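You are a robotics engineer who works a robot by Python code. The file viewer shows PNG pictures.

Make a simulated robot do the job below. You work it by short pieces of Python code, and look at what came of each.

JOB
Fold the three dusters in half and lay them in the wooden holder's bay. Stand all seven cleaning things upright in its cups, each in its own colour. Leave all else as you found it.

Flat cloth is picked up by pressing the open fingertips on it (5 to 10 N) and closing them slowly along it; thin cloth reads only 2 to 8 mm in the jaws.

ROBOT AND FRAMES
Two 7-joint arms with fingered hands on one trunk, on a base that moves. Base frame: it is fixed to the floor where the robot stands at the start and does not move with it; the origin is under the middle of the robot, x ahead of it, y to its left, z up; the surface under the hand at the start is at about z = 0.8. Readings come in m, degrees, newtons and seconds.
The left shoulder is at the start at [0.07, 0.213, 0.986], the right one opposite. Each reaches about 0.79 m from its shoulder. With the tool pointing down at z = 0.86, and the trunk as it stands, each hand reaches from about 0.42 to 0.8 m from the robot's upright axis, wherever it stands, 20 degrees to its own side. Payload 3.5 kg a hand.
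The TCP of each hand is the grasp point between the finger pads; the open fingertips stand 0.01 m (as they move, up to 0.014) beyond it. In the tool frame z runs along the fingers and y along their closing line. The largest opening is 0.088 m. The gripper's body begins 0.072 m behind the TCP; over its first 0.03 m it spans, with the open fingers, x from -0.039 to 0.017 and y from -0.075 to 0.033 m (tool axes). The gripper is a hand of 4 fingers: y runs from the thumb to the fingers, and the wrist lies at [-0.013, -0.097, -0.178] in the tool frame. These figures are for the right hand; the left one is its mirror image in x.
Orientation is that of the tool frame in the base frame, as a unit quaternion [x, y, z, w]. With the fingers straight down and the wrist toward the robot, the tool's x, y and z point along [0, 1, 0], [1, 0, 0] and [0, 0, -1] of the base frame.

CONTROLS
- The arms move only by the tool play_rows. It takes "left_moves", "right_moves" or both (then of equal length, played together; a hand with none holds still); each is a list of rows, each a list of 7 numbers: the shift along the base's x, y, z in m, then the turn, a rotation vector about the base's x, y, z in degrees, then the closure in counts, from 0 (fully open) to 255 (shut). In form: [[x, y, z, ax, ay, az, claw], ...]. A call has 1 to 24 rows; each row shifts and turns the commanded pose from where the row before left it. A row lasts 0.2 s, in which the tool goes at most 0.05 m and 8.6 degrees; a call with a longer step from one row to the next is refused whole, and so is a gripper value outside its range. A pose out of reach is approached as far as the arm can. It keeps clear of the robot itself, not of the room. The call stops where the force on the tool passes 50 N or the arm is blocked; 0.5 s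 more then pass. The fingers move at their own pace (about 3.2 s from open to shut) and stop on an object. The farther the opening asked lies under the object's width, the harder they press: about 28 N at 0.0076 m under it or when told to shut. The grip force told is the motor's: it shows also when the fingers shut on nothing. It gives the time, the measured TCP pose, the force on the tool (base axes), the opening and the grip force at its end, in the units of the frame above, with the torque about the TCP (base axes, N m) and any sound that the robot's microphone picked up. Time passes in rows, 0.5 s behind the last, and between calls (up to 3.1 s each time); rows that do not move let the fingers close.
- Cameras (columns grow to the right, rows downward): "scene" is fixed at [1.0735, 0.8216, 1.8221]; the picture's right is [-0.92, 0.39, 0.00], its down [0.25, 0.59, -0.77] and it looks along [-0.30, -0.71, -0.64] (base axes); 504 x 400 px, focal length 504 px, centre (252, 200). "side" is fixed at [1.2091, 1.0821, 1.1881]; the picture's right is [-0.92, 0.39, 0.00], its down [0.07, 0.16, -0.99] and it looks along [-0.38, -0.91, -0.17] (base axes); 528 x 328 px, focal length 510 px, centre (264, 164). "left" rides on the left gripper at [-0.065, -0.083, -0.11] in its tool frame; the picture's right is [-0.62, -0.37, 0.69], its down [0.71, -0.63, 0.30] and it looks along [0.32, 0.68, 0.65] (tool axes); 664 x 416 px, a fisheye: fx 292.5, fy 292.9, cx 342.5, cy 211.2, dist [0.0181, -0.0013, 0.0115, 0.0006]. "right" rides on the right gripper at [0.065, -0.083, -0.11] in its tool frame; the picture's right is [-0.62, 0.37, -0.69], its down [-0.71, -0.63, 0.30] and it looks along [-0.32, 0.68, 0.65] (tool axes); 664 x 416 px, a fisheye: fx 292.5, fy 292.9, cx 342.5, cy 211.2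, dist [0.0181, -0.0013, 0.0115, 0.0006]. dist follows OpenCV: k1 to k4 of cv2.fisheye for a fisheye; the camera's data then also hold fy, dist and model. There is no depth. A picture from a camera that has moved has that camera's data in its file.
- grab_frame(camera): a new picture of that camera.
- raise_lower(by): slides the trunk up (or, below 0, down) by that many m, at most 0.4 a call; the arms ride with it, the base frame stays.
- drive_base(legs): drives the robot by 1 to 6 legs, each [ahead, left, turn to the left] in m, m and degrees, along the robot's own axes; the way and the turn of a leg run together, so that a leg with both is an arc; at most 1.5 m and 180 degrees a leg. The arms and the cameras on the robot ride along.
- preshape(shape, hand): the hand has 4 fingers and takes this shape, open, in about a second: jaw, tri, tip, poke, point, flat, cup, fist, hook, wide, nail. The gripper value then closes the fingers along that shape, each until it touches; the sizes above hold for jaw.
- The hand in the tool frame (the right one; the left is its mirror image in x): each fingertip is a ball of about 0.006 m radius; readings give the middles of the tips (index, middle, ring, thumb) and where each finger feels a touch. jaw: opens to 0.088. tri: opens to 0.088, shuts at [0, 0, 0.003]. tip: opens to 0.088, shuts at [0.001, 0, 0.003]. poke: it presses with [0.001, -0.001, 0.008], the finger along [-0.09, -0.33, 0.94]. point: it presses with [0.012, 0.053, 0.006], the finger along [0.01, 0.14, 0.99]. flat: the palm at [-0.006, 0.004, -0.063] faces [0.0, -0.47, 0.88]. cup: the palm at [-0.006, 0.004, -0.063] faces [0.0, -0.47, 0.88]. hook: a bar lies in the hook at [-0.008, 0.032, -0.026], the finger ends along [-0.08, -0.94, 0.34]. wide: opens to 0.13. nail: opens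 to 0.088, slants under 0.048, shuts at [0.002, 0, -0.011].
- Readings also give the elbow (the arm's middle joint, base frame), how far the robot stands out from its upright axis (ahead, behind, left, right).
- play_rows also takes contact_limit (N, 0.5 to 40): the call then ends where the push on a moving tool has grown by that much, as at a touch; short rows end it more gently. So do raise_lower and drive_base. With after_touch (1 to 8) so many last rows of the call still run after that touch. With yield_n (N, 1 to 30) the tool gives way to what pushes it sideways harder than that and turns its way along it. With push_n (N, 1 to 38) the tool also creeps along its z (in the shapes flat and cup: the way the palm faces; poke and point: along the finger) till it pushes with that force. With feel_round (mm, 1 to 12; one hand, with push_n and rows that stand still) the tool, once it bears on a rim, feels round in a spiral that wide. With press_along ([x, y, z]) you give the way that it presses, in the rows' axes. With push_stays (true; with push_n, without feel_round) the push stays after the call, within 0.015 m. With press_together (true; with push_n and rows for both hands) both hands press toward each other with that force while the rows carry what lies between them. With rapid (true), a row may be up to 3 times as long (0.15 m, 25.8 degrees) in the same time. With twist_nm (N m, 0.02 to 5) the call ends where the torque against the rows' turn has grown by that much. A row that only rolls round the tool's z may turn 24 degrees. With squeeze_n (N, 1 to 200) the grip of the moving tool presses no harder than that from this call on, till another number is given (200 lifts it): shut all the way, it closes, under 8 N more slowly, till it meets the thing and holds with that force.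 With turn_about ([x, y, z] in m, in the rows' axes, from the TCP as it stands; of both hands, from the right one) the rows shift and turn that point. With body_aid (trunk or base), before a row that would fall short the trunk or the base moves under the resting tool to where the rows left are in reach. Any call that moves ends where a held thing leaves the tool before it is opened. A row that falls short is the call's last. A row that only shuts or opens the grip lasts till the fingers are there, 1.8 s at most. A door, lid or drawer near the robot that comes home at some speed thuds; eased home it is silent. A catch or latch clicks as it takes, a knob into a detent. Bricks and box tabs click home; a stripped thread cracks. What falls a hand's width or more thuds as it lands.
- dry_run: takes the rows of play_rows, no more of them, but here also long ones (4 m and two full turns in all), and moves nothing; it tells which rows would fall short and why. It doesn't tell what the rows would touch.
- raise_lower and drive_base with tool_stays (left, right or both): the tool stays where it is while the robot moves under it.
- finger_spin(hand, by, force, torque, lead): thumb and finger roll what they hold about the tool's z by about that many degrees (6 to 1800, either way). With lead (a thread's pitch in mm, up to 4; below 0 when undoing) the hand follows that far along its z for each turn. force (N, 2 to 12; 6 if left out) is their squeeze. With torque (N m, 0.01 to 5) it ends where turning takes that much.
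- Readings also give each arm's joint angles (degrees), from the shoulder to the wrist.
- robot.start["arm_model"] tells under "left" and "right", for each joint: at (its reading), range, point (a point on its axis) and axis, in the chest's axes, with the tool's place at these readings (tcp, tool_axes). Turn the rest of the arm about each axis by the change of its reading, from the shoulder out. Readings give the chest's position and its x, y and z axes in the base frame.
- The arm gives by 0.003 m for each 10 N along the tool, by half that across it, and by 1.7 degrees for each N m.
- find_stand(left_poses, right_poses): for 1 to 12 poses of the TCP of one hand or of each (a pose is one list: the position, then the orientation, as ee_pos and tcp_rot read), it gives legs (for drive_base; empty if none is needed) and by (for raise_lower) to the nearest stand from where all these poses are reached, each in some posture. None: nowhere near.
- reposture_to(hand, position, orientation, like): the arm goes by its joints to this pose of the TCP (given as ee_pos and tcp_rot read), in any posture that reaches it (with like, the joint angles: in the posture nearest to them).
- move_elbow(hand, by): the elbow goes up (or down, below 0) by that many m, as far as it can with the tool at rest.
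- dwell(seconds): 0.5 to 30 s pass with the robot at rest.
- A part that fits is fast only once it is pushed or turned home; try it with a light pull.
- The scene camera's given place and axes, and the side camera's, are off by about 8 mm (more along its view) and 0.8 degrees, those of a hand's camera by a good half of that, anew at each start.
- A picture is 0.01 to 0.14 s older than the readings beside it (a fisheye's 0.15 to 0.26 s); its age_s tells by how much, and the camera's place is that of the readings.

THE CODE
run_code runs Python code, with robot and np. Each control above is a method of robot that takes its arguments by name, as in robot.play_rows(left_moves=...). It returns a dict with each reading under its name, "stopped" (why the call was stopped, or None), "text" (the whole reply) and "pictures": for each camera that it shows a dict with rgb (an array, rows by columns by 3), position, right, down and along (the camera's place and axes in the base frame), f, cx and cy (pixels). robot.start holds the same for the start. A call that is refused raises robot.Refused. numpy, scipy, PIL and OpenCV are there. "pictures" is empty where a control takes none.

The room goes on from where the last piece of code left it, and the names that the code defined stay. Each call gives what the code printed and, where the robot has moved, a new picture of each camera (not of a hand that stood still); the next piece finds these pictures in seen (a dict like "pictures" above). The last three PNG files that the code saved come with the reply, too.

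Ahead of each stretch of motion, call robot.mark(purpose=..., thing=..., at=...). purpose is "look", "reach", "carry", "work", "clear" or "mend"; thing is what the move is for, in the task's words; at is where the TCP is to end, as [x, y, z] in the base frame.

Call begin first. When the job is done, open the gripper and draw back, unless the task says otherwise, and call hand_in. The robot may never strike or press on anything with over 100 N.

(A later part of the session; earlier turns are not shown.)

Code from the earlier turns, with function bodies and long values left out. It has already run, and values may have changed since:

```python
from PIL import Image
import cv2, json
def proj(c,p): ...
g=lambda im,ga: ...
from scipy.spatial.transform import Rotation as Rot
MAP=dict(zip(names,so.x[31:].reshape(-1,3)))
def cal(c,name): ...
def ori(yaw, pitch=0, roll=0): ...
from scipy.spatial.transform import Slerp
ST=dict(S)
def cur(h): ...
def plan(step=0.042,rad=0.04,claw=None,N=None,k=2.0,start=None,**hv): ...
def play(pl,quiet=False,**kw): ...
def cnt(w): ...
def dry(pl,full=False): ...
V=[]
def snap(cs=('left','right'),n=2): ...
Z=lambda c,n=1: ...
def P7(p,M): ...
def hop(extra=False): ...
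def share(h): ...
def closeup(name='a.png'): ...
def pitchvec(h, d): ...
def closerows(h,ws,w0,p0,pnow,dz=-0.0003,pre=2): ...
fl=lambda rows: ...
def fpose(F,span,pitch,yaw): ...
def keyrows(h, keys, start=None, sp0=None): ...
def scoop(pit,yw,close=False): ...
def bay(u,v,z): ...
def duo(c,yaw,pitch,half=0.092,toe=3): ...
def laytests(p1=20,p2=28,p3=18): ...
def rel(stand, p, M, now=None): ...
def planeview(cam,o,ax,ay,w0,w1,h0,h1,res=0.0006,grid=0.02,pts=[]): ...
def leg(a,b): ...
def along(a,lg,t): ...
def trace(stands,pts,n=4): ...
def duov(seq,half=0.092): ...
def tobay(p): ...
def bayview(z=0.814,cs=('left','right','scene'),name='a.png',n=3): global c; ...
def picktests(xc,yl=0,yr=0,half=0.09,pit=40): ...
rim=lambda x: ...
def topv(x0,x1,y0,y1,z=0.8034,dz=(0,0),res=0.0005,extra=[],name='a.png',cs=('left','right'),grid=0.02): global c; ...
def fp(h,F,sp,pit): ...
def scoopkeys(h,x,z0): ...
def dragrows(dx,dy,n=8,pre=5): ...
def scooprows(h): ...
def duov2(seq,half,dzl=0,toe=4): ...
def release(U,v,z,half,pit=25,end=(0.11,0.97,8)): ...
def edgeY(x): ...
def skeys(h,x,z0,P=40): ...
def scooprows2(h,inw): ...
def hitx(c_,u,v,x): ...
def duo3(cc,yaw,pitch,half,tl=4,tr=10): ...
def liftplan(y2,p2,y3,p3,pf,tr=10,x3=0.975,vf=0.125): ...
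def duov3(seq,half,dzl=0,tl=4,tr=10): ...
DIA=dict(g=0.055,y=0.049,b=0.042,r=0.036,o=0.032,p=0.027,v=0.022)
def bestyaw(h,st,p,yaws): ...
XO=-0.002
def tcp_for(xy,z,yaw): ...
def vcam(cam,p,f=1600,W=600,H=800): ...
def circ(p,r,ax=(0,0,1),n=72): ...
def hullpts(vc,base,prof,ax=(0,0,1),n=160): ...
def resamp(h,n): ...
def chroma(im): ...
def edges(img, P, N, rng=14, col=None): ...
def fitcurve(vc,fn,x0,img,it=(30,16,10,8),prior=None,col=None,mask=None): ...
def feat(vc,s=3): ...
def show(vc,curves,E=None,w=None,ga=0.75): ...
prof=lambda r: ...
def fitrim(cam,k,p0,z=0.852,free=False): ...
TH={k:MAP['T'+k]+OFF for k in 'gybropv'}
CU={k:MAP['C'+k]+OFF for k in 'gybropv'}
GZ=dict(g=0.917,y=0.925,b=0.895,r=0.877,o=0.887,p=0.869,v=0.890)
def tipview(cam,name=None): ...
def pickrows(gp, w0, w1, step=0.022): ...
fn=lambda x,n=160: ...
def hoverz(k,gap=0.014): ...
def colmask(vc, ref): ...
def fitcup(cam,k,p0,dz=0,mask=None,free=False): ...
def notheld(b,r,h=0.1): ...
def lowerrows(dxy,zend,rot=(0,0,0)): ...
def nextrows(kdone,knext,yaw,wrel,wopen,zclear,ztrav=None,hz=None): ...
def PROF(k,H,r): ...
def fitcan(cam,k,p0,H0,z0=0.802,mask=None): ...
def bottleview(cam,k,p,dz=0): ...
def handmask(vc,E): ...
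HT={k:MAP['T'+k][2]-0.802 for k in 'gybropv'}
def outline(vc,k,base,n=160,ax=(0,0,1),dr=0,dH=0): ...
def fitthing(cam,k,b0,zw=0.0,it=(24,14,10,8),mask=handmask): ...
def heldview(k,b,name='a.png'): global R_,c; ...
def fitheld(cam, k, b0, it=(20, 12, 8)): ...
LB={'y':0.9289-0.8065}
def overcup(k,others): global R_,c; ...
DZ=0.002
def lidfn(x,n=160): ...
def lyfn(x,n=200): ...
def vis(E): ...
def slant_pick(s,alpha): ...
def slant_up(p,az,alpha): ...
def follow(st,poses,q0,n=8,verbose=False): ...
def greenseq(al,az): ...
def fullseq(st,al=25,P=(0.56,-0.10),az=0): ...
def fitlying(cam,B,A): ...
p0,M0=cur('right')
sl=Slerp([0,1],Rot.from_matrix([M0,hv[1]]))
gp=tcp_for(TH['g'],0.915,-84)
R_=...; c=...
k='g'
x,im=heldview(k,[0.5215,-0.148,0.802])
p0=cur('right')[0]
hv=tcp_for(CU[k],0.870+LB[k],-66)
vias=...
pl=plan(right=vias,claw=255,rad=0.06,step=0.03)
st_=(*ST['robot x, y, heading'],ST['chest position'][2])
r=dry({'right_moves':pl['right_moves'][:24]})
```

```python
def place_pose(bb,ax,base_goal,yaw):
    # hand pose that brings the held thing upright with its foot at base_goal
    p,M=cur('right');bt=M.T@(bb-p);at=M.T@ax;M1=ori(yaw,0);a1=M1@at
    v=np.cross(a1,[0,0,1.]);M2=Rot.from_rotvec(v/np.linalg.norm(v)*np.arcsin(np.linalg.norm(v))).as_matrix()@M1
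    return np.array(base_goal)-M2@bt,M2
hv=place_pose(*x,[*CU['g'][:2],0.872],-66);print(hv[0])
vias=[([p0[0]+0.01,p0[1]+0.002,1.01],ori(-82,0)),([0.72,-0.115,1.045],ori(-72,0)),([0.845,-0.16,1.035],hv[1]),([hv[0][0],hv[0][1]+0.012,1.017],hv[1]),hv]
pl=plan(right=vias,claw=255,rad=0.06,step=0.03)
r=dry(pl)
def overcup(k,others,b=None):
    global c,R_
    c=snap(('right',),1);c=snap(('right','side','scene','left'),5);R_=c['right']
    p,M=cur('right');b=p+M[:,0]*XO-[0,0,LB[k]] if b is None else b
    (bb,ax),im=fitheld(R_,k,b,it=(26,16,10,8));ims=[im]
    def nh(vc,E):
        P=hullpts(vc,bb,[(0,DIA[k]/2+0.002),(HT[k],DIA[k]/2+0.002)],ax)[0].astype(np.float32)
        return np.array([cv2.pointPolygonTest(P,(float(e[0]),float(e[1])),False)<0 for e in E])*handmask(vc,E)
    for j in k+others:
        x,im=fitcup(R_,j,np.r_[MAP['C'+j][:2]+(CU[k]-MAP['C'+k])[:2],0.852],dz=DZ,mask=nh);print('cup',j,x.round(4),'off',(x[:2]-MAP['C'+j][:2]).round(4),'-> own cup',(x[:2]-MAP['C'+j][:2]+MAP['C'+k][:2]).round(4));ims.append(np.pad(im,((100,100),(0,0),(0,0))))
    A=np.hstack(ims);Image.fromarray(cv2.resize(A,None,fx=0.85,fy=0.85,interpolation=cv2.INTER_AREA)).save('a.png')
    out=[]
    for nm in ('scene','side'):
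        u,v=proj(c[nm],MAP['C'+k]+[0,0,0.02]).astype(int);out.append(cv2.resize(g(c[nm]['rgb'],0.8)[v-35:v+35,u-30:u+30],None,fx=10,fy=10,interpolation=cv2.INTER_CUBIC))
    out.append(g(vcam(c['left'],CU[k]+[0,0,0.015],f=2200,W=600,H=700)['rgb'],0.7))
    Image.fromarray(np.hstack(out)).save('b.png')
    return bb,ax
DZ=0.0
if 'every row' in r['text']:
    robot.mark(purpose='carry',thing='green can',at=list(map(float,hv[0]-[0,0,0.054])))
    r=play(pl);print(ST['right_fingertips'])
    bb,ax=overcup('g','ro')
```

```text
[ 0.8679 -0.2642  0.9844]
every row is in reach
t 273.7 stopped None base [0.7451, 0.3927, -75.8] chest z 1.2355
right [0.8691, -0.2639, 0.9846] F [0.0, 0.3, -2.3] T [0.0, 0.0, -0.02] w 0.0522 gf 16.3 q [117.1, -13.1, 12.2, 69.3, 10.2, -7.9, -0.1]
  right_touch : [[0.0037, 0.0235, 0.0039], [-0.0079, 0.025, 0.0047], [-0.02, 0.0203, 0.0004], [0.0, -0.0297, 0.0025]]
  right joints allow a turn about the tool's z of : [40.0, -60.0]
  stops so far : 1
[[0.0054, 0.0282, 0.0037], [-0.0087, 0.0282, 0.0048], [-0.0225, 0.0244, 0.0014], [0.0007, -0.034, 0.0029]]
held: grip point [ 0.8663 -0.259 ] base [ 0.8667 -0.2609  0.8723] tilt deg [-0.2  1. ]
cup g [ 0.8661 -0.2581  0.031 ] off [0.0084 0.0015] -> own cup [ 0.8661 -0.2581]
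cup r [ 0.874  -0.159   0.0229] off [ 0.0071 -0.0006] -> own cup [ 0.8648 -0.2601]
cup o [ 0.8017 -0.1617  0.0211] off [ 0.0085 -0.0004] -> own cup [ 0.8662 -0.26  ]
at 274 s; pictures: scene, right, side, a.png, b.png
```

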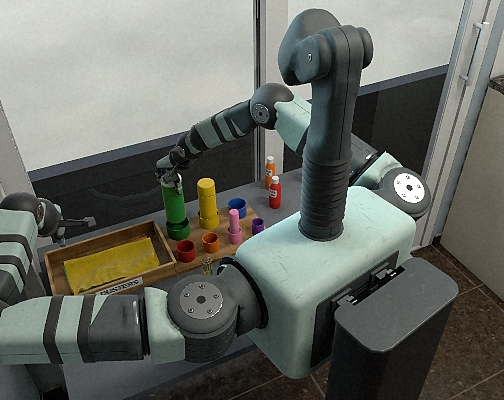

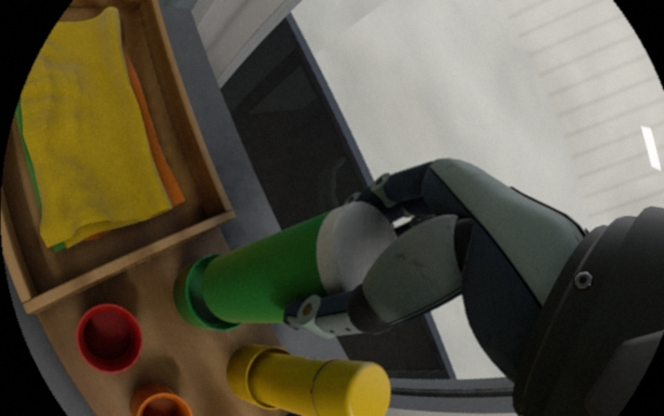

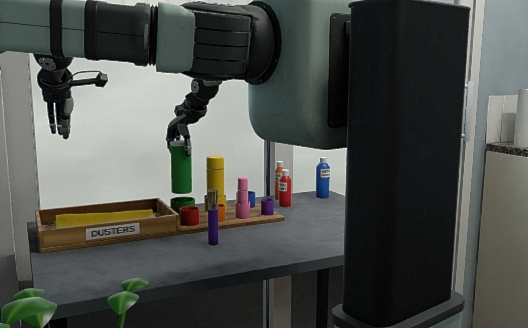

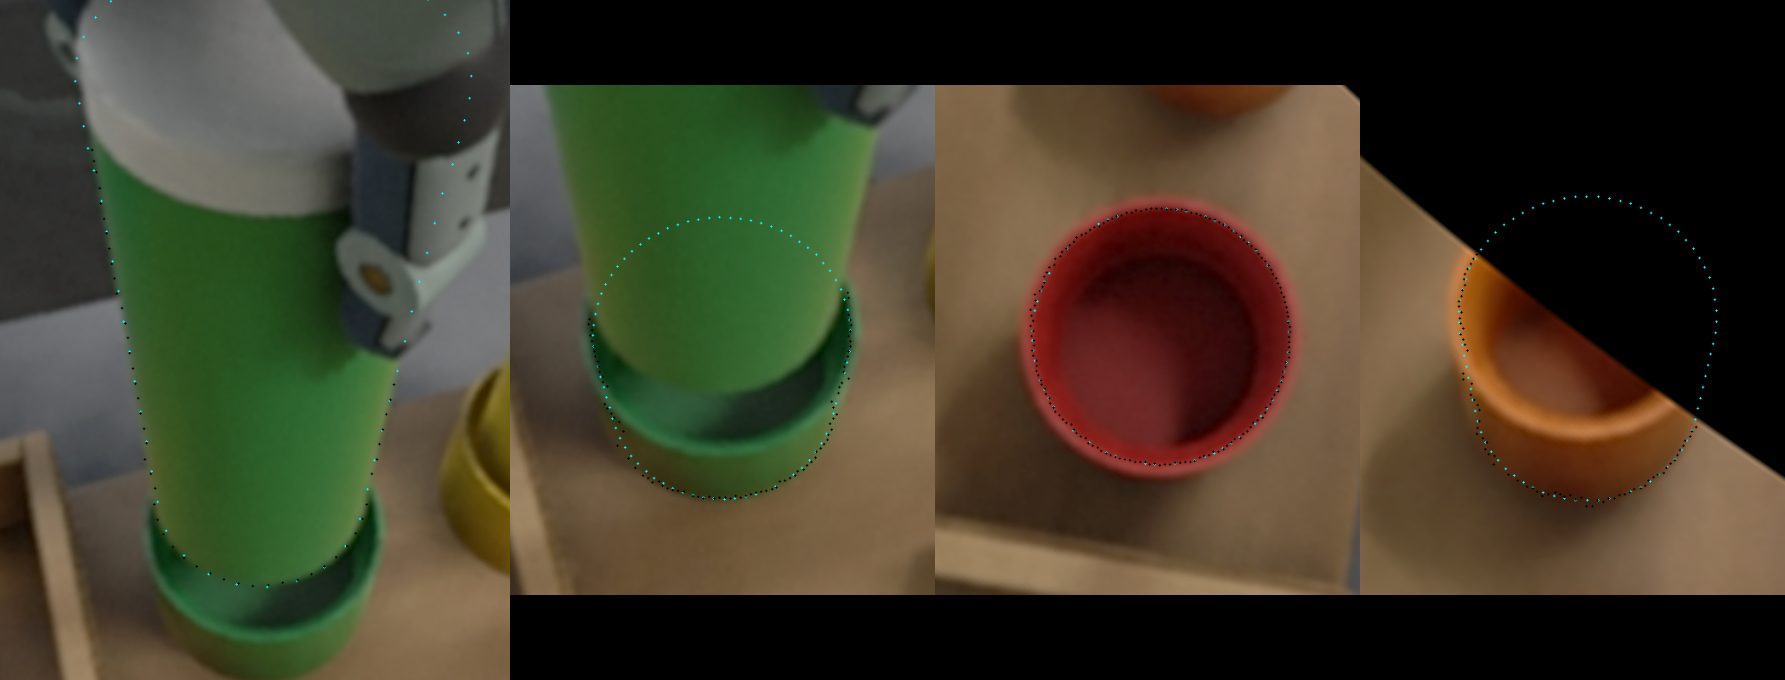

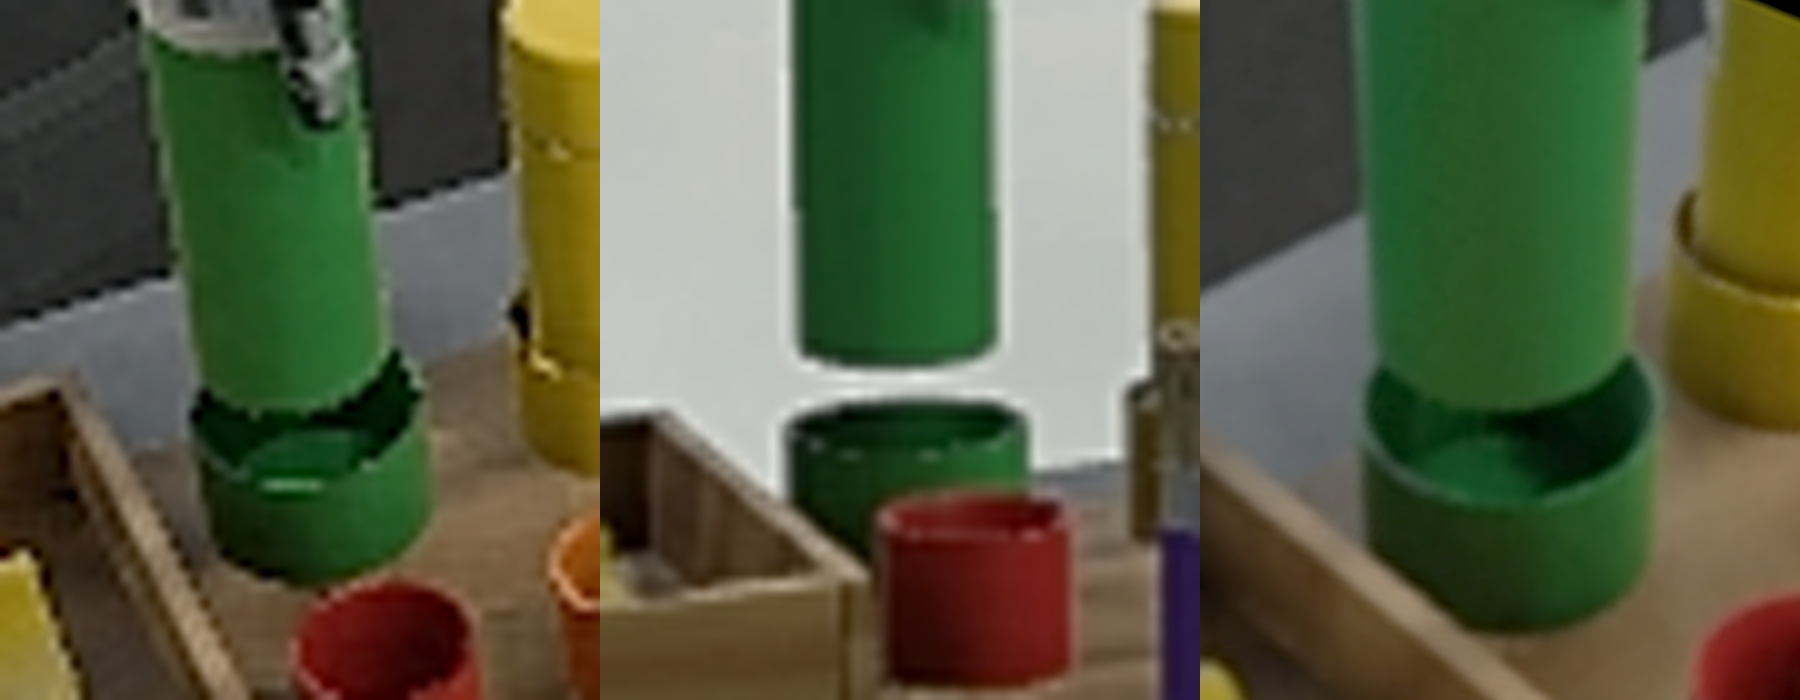

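```python
def lowerrows(dxy,zend):
    z=cur('right')[0][2];D=z-zend
    rows=[[dxy[0]*0.6,dxy[1]*0.6,-0.003,0,0,0,255],[dxy[0]*0.4,dxy[1]*0.4,-0.005,0,0,0,255]]
    rest=D-0.008-0.011;n=int(np.ceil(rest/0.005))
    rows+=[[0,0,-rest/n,0,0,0,255]]*n+[[0,0,-0.003,0,0,0,255]]+[[0,0,-0.002,0,0,0,255]]*4
    return {'right_moves':fl(rows)}
pl=lowerrows((-0.002,0.0006),0.811+LB[k])
robot.mark(purpose='carry',thing='green can',at=[0.867,-0.263,0.929])
r=play(pl,contact_limit=3);print(ST['right_fingertips'],'bottom',cur('right')[0][2]-LB[k])
```

```text
t 277.4 stopped stopped in row 16 (right hand): the force on the tool changed by as much as was asked; the commanded pose now lies on the row's line, as far along as the tool got base [0.7451, 0.3927, -75.8] chest z 1.2355
right [0.8667, -0.264, 0.9287] F [0.3, 0.2, -1.6] T [-0.01, 0.01, -0.03] w 0.0516 gf 15.3 q [108.7, -13.5, 10.5, 65.2, 10.0, -3.8, -0.4]
  right_touch : [[0.0029, 0.0247, 0.0044], [-0.0085, 0.0239, 0.004], [-0.0201, 0.0192, -0.0007], [-0.001, -0.031, 0.0028]]
  right joints allow a turn about the tool's z of : [40.0, -60.0]
  stops so far : 1
  stopped in row 16 (right hand) : the force on the tool changed by as much as was asked; the commanded pose now lies on the row's line, as far along as the tool got
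[[0.0048, 0.0279, 0.0041], [-0.01, 0.0276, 0.0045], [-0.0225, 0.0244, 0.0014], [0.0007, -0.0348, 0.0035]] bottom 0.8163
at 277 s; pictures: scene, right, side
```

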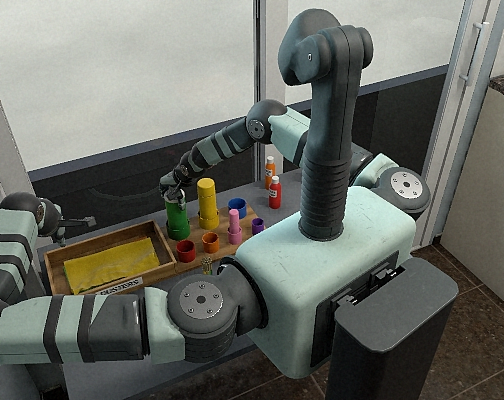

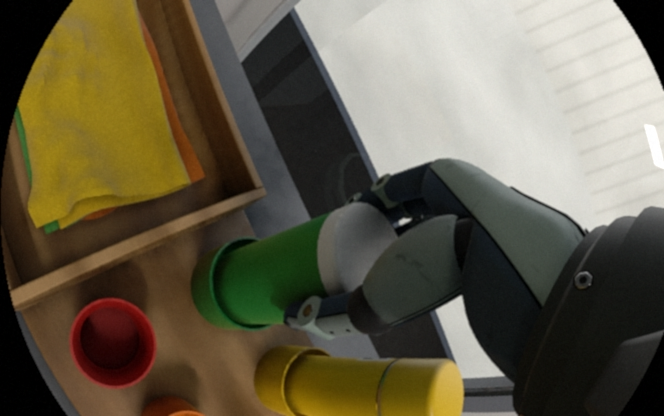

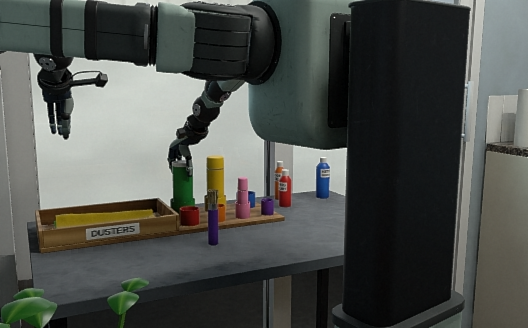

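```python
def nextrows(knext,yaw,wrel,wopen,zclear,ztrav,hz,mid=None,step=0.034):
    p0,M0=cur('right');hv=tcp_for(TH[knext],hz,yaw)
    vias=[([p0[0],p0[1],ztrav],None)]+([(np.r_[mid,ztrav],Slerp([0,1],Rot.from_matrix([M0,hv[1]]))(0.5).as_matrix())] if mid is not None else [])+[(np.r_[hv[0][:2],ztrav],hv[1]),hv]
    pl=plan(right=vias,claw=cnt(wopen),rad=0.05,step=step)
    P=p0+np.cumsum(np.array(pl['right_moves'])[:,:3],0)
    for row,q in zip(pl['right_moves'],P):
        if q[2]<zclear and np.linalg.norm(q[:2]-p0[:2])<0.02: row[6]=cnt(wrel)
    pl['right_moves']=Z(cnt(wrel),1)+pl['right_moves']
    st_=(*ST['robot x, y, heading'],ST['chest position'][2]);Mi=M0;seq=[('now',(p0,M0))]
    for i,(p,M) in enumerate(vias): Mi=Mi if M is None else M;seq.append((str(i),(np.array(p),Mi)))
    follow(st_,seq,ST['right_joint angles'],verbose=True)
    return pl,P
def hoverfit(ks,z0=0.802):
    global c,R_
    c=snap(('right',),1);c=snap(('right',),6);R_=c['right'];ims=[];out={}
    for j in ks:
        x,im=fitthing(R_,j,[*TH[j][:2],z0]);print(j,x.round(4),'off',(x[:2]-MAP['T'+j][:2]).round(4));ims.append(im);out[j]=x
    Image.fromarray(np.hstack(ims)).save('a.png');return out
TH['r'][:2]=[0.549,-0.272];TH['o'][:2]=[0.5255,-0.3594];TH['b'][:2]=MAP['Tb'][:2]+[0.005,-0.003]
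pl,P=nextrows('r',-92,0.070,0.058,0.985,1.04,0.955)
print(P.round(3),len(P))
r=dry(pl)
if 'every row' in r['text']:
    robot.mark(purpose='clear',thing='green can',at=[0.867,-0.264,1.03])
    robot.mark(purpose='reach',thing='red bottle',at=list(map(float,tcp_for(TH['r'],GZ['r'],-92)[0])))
    r=play(pl);print(ST['right_elbow']);fx=hoverfit('ro')
```

```text
now      mg  18 err 0.000 [102.  -4.  32.  59.  26.  -1. -21.] elbow [0.66 0.   1.27] dq 0
0        mg  19 err 0.000 [114.   1.  44.  64.  38.  -6. -27.] elbow [0.64 0.01 1.34] dq 11
1        mg  29 err 0.000 [128.  41.  32.  89.  41.   4. -28.] elbow [0.43 0.04 1.36] dq 40
2        mg  42 err 0.000 [116.  40.  31.  87.  32.  10. -28.] elbow [0.44 0.02 1.32] dq 11
[[ 0.867 -0.264  0.94 ]
 [ 0.867 -0.264  0.969]
 [ 0.866 -0.264  1.001]
 [ 0.857 -0.264  1.025]
 [ 0.836 -0.265  1.038]
 [ 0.805 -0.266  1.04 ]
 [ 0.772 -0.266  1.04 ]
 [ 0.739 -0.267  1.04 ]
 [ 0.705 -0.268  1.04 ]
 [ 0.672 -0.269  1.04 ]
 [ 0.639 -0.27   1.04 ]
 [ 0.606 -0.271  1.04 ]
 [ 0.575 -0.271  1.037]
 [ 0.557 -0.272  1.023]
 [ 0.551 -0.272  0.995]
 [ 0.551 -0.272  0.967]
 [ 0.551 -0.272  0.955]] 17
every row is in reach
t 282.1 stopped None base [0.7451, 0.3927, -75.8] chest z 1.2353
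right [0.5503, -0.2709, 0.955] F [-0.2, 0.0, 0.2] T [0.02, -0.02, 0.02] w 0.0584 gf 0.1 q [124.3, 18.0, -4.6, 91.5, 3.8, 6.3, -4.2]
  right joints allow a turn about the tool's z of : [100.0, -90.0]
  stops so far : 1
[0.5291, 0.0089, 1.3699]
r [ 0.5487 -0.2731  0.7921  0.0004] off [ 0.0048 -0.0037]
o [ 0.5384 -0.3362  0.8325 -0.0022] off [0.0187 0.0206]
at 282 s; pictures: scene, right, side, a.png
```

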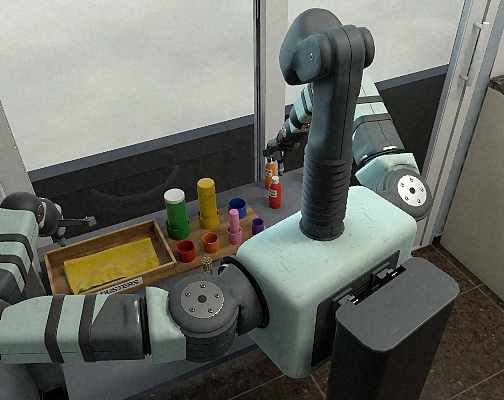

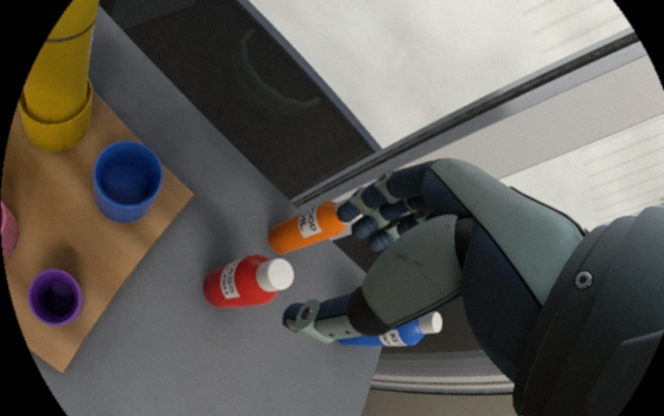

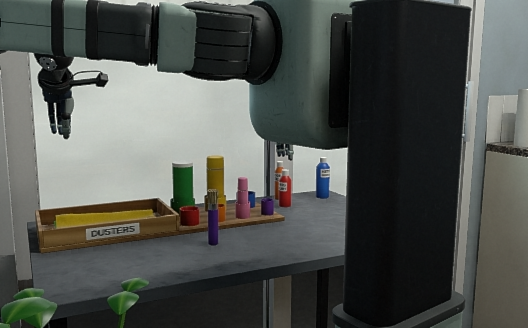

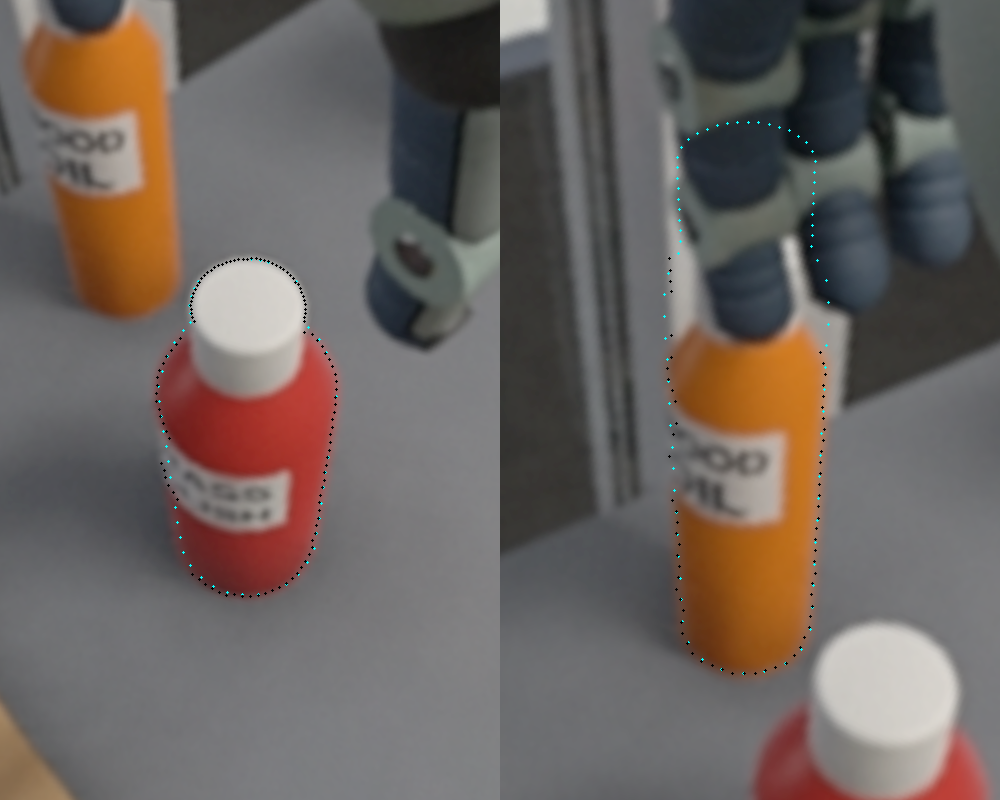

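```python
for j in 'bv':
    x,im=fitcup(R_,j,np.r_[MAP['C'+j][:2]+[0.006,-0.002],0.852],dz=-0.001);print(j,x.round(4),(x[:2]-MAP['C'+j][:2]).round(4))
x,im=fitthing(R_,'r',[0.55,-0.271,0.801],zw=20000);print(x.round(4))
k='r';TH[k][:2]=[0.5502,-0.2712]
gp=tcp_for(TH[k],GZ[k]-0.001,-92)
pl=pickrows(gp,0.058,0.050,step=0.02)
r=dry(pl)
if 'every row' in r['text']:
    robot.mark(purpose='reach',thing='red bottle',at=list(map(float,gp[0])))
    r=play(pl)
    c=snap(('right',),1);c=snap(('right',),6);R_=c['right'];ims=[]
    for zw in (0,20000):
        x,im=fitthing(R_,k,[*TH[k][:2],0.801],zw=zw);print(x.round(4));ims.append(im)
    Image.fromarray(np.hstack(ims)).save('a.png')
```

```text
b [ 0.6742 -0.2697  0.0263] [ 0.0044 -0.001 ]
v [ 0.6504 -0.1728  0.0177] [ 0.0038 -0.0045]
[ 0.5529 -0.2683  0.801  -0.0004]
every row is in reach
t 283.8 stopped None base [0.7451, 0.3927, -75.8] chest z 1.2354
right [0.5523, -0.2709, 0.8765] F [-0.1, 0.2, 0.2] T [-0.02, 0.0, -0.01] w 0.0514 gf 0.2 q [110.6, 17.9, -2.2, 83.7, 2.5, 11.3, -3.1]
  right joints allow a turn about the tool's z of : [80.0, -70.0]
  stops so far : 1
[ 0.5492 -0.274   0.8     0.0004]
[ 0.5496 -0.2735  0.801   0.0003]
at 284 s; pictures: scene, right, side, a.png
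```

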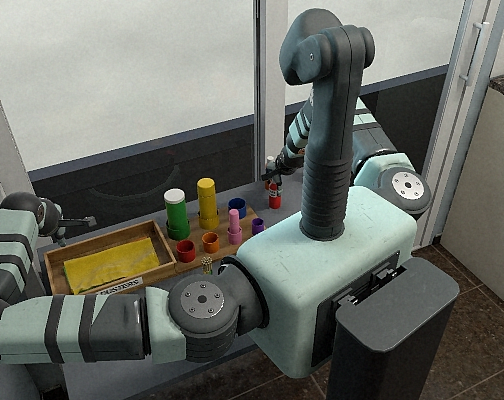

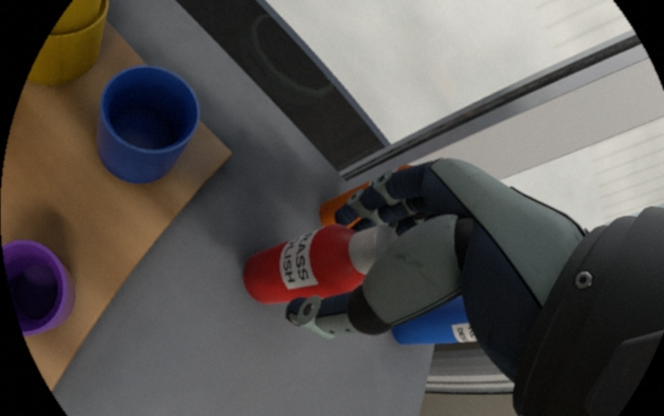

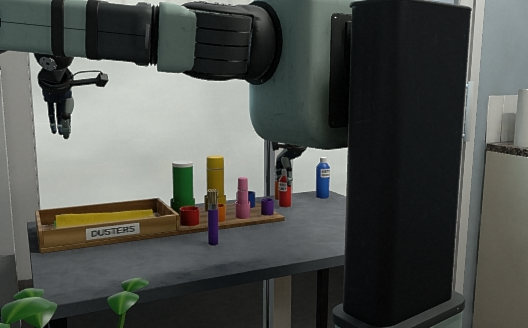

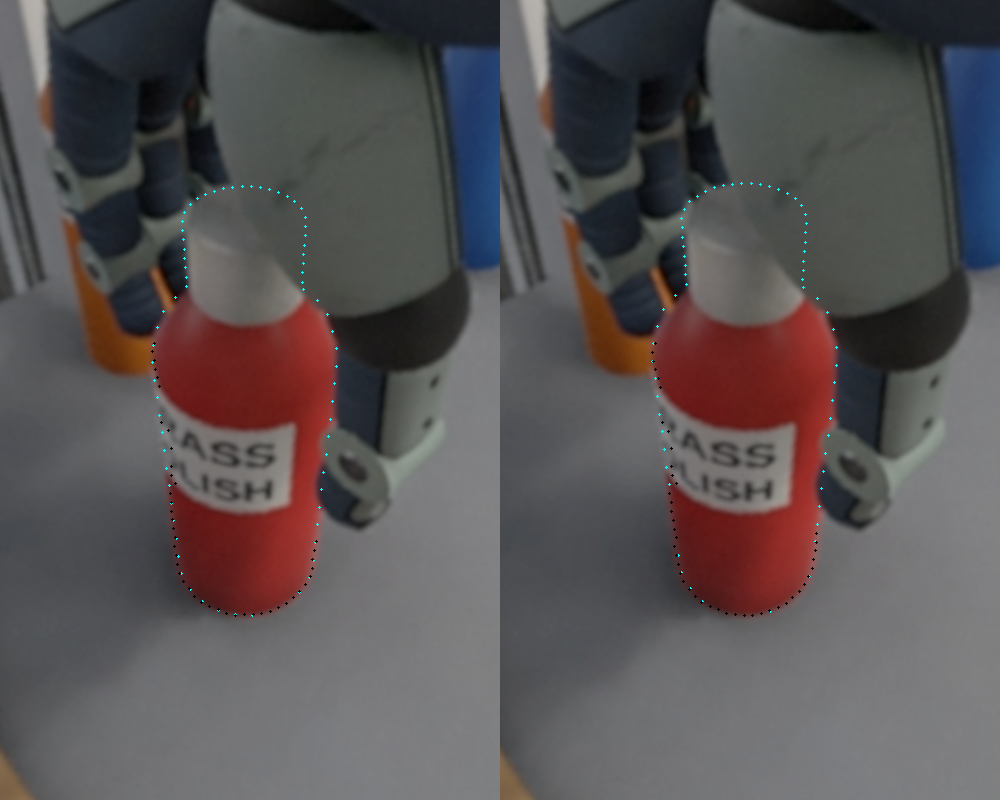

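```python
robot.mark(purpose='reach',thing='red bottle',at=[0.5513,-0.2737,0.876])
r=play({'right_moves':fl([[-0.001,-0.0028,0,0,0,0,cnt(0.046)]]+Z(255,2))},squeeze_n=12);print(ST['right_fingertips'])
LB[k]=cur('right')[0][2]-0.8005
x,im=heldview(k,[0.5493,-0.2738,0.8005]);Image.fromarray(im).save('a.png')
CU['r'][:2]=MAP['Cr'][:2]+[0.006,-0.001]
def carry(k,x,yaw,mids,zt,step=0.034,gap=0.868):
    p0,M0=cur('right');hv=place_pose(*x,[*CU[k][:2],gap],yaw);sl=Slerp([0,1],Rot.from_matrix([M0,hv[1]]));n=len(mids)
    vias=[(np.r_[p0[:2],zt-0.01],M0)]+[(np.r_[m,zt],sl((i+1)/(n+1)).as_matrix()) for i,m in enumerate(mids)]+[(np.r_[hv[0][:2],zt-0.01],hv[1]),hv]
    pl=plan(right=vias,claw=255,rad=0.05,step=step)
    print(len(pl['right_moves']),(p0+np.cumsum(np.array(pl['right_moves'])[:,:3],0)-[0,0,LB[k]]).round(3))
    st_=(*ST['robot x, y, heading'],ST['chest position'][2])
    follow(st_,[('now',(p0,M0))]+[(str(i),v) for i,v in enumerate(vias)],ST['right_joint angles'],verbose=True)
    return pl,hv
pl,hv=carry(k,x,-70,[(0.71,-0.165)],0.955+LB[k]);r=dry(pl)
```

```text
t 285.6 stopped None base [0.7451, 0.3927, -75.8] chest z 1.2353
right [0.5512, -0.2741, 0.8757] F [-0.1, 0.4, 0.3] T [0.01, -0.01, 0.0] w 0.0322 gf 11.9 q [110.2, 18.0, -2.2, 82.7, 2.4, 10.6, -3.2]
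  left_mean force : [-0.21, 0.11, -0.39]
  right_mean force : [-0.03, 0.34, 0.31]
  right_touch : [[0.0038, 0.0181, 0.0028], [-0.0071, 0.0174, 0.0026], None, [0.0006, -0.0176, 0.0015]]
  right joints allow a turn about the tool's z of : [80.0, -70.0]
  stops so far : 1
[[0.0054, 0.022, 0.0027], [-0.0097, 0.0222, 0.0031], [-0.0226, 0.0171, -0.0005], [0.0014, -0.0224, 0.002]]
held: grip point [ 0.5478 -0.2737] base [ 0.5496 -0.2734  0.8005] tilt deg [-1.4 -0.2]
19 [[ 0.551 -0.274  0.812]
 [ 0.551 -0.274  0.841]
 [ 0.551 -0.274  0.874]
 [ 0.552 -0.274  0.907]
 [ 0.56  -0.268  0.931]
 [ 0.577 -0.256  0.944]
 [ 0.603 -0.239  0.948]
 [ 0.63  -0.22   0.95 ]
 [ 0.658 -0.201  0.952]
 [ 0.686 -0.183  0.953]
 [ 0.715 -0.171  0.954]
 [ 0.747 -0.164  0.953]
 [ 0.78  -0.162  0.951]
 [ 0.813 -0.161  0.949]
 [ 0.846 -0.16   0.946]
 [ 0.868 -0.159  0.934]
 [ 0.876 -0.158  0.908]
 [ 0.876 -0.158  0.88 ]
 [ 0.876 -0.158  0.868]]
now      mg  42 err 0.000 [109.  20.   2.  80.   5.   9.  -6.] elbow [ 0.53 -0.01  1.3 ] dq 0
0        mg  37 err 0.000 [132.  21.   1.  91.  13.  -2.  -9.] elbow [0.51 0.03 1.4 ] dq 23
1        mg  30 err 0.000 [139.  11.  22. 113.  27.  10.   3.] elbow [0.57 0.06 1.44] dq 22
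2        mg  20 err 0.000 [124.  -2.  43.  91.  41.   4.  -3.] elbow [0.65 0.04 1.38] dq 22
3        mg  21 err 0.000 [109.   0.  48.  86.  44.  15.  -9.] elbow [0.65 0.   1.31] dq 15
every row is in reach
at 286 s; pictures: scene, right, side, a.png
```

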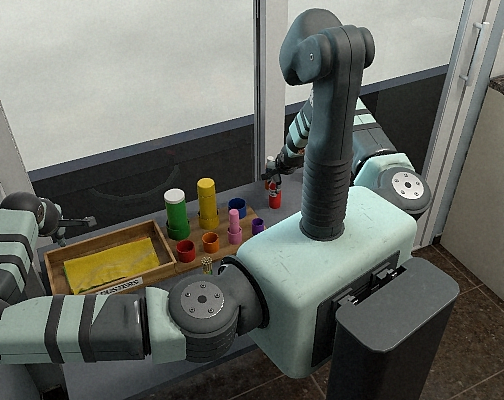

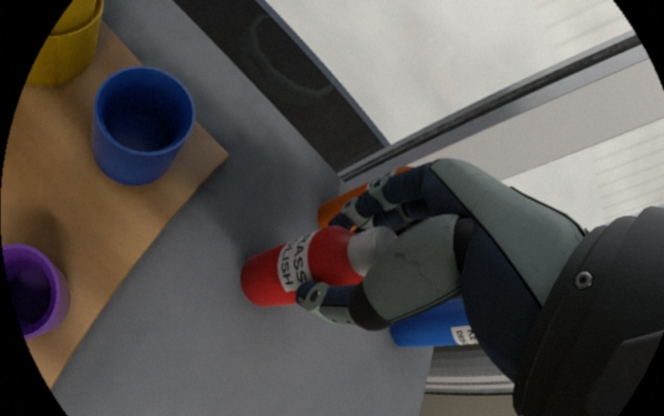

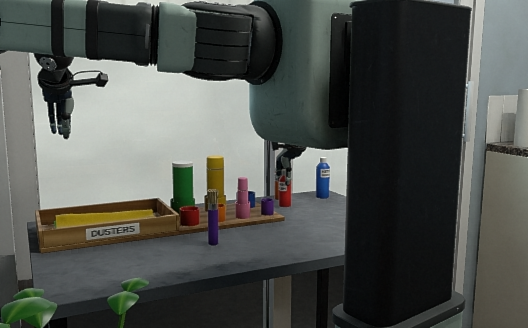

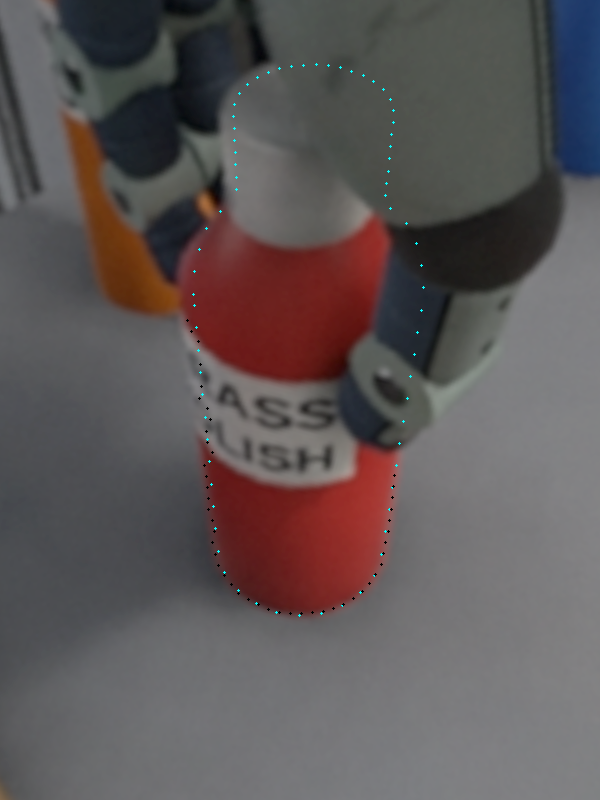

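```python
x=(np.array([0.5496,-0.2734,0.8005]),np.array([1e-4,0,1.]))
import io,contextlib
with contextlib.redirect_stdout(io.StringIO()): pl,hv=carry(k,x,-70,[(0.71,-0.165)],0.955+LB[k])
r=dry(pl)
if 'every row' in r['text']:
    robot.mark(purpose='carry',thing='red bottle',at=list(map(float,hv[0]-[0,0,0.052])))
    r=play(pl);print(ST['right_fingertips'])
    bb,ax=overcup('r','o')
```

```text
every row is in reach
t 289.9 stopped None base [0.7451, 0.3927, -75.8] chest z 1.2346
right [0.8755, -0.1597, 0.9427] F [-0.6, 0.1, -1.1] T [0.0, -0.07, 0.03] w 0.0318 gf 12.2 q [119.8, -10.9, 27.6, 91.4, 25.4, 8.9, 6.6]
  right_touch : [[0.004, 0.0176, 0.0023], [-0.0071, 0.018, 0.0026], None, [0.0011, -0.0195, 0.0028]]
  right joints allow a turn about the tool's z of : [50.0, -120.0]
  stops so far : 1
[[0.0052, 0.0218, 0.0034], [-0.0095, 0.0215, 0.0021], [-0.0228, 0.0151, -0.0009], [0.0005, -0.0227, 0.0024]]
held: grip point [ 0.8757 -0.1604] base [ 0.8752 -0.1583  0.8675] tilt deg [ 0.4 -1.7]
cup r [ 0.8736 -0.1565  0.0226] off [0.0067 0.0019] -> own cup [ 0.8736 -0.1565]
cup o [ 0.8014 -0.1609  0.0205] off [0.0082 0.0004] -> own cup [ 0.8751 -0.158 ]
at 290 s; pictures: scene, right, side, a.png, b.png
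```

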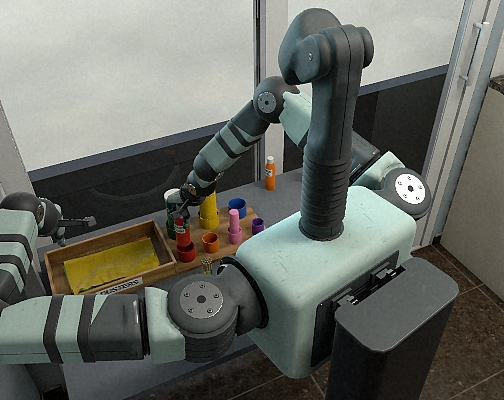

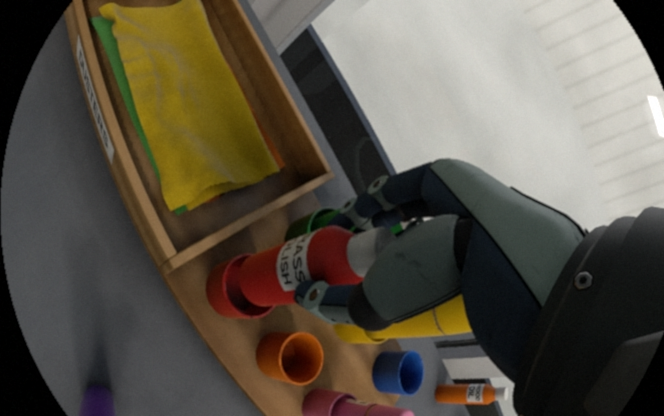

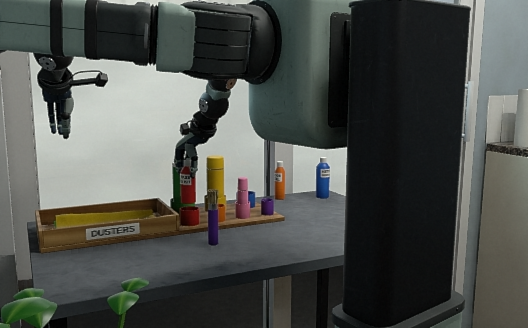

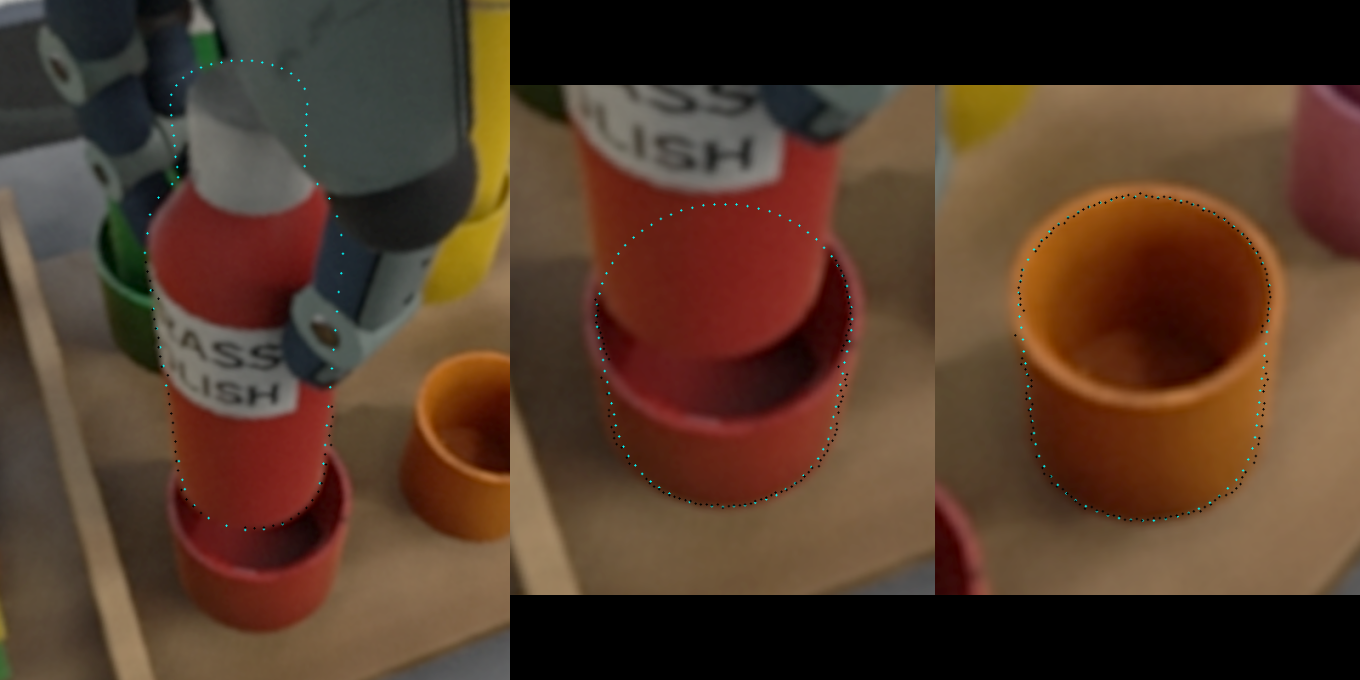

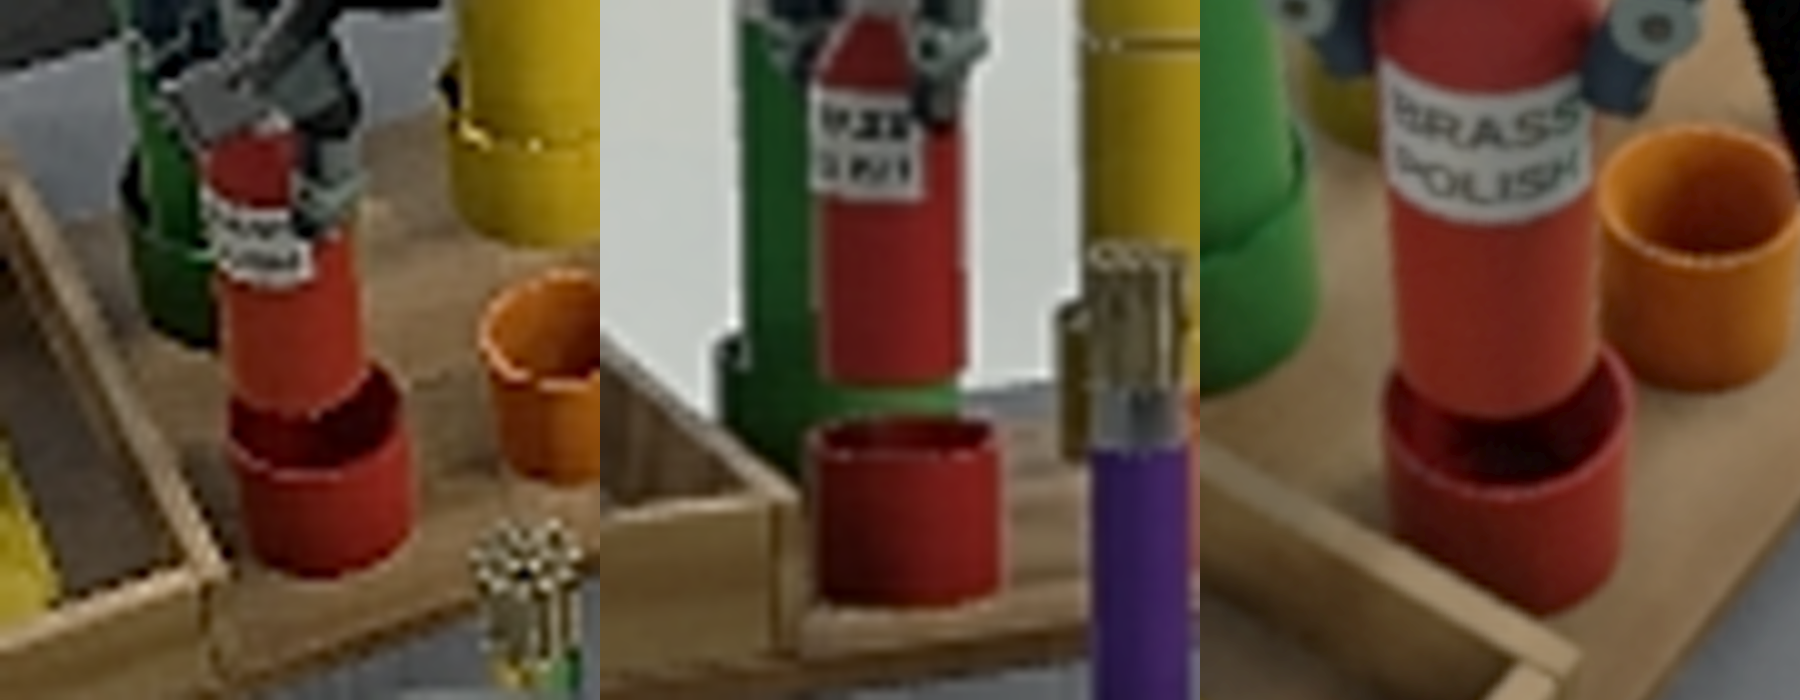

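```python
pl=lowerrows((-0.002,0.0016),0.810+LB[k])
robot.mark(purpose='carry',thing='red bottle',at=[0.8735,-0.158,0.891])
r=play(pl,contact_limit=3);print(ST['right_fingertips'],'bottom',cur('right')[0][2]-LB[k])
# the window post behind the orange bottle, from two earlier hand pictures
pv=[cal(v[1]['right'],'right') for v in V if 'right' in v[1] and any(abs(v[0]['time_s']-t)<0.2 for t in (242.0,282.1))]
print(len(pv),[np.round(p['position'],3) for p in pv])
Image.fromarray(np.hstack([planeview(p,[0.5,-0.45,0.9],[-1,0,0],[0,0,1],-0.2,0.2,-0.15,0.25,res=0.0006) for p in (pv[0],pv[-1])])).save('a.png')
```

```text
t 293.3 stopped stopped in row 15 (right hand): the force on the tool changed by as much as was asked; the commanded pose now lies on the row's line, as far along as the tool got base [0.7451, 0.3927, -75.8] chest z 1.2345
right [0.8735, -0.1586, 0.8916] F [0.0, 0.0, -0.1] T [0.01, -0.01, -0.01] w 0.0306 gf 11.8 q [111.8, -12.7, 24.7, 87.4, 24.4, 13.4, 6.4]
  right_touch : [[0.0041, 0.0177, 0.003], [-0.008, 0.0177, 0.0027], None, [0.0, -0.0182, 0.0036]]
  right joints allow a turn about the tool's z of : [50.0, -110.0]
  stops so far : 1
  stopped in row 15 (right hand) : the force on the tool changed by as much as was asked; the commanded pose now lies on the row's line, as far along as the tool got
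[[0.0052, 0.0218, 0.0034], [-0.0095, 0.0215, 0.0021], [-0.0228, 0.0151, -0.0009], [0.0012, -0.0229, 0.0025]] bottom 0.8163999999999999
8 [array([ 0.47 , -0.128,  1.09 ]), array([ 0.47 , -0.128,  1.09 ]), array([ 0.47 , -0.128,  1.09 ]), array([ 0.47 , -0.128,  1.09 ]), array([ 0.47 , -0.128,  1.09 ]), array([ 0.47 , -0.128,  1.09 ]), array([ 0.616, -0.188,  1.064]), array([ 0.616, -0.188,  1.064])]
at 293 s; pictures: scene, right, side, a.png
```

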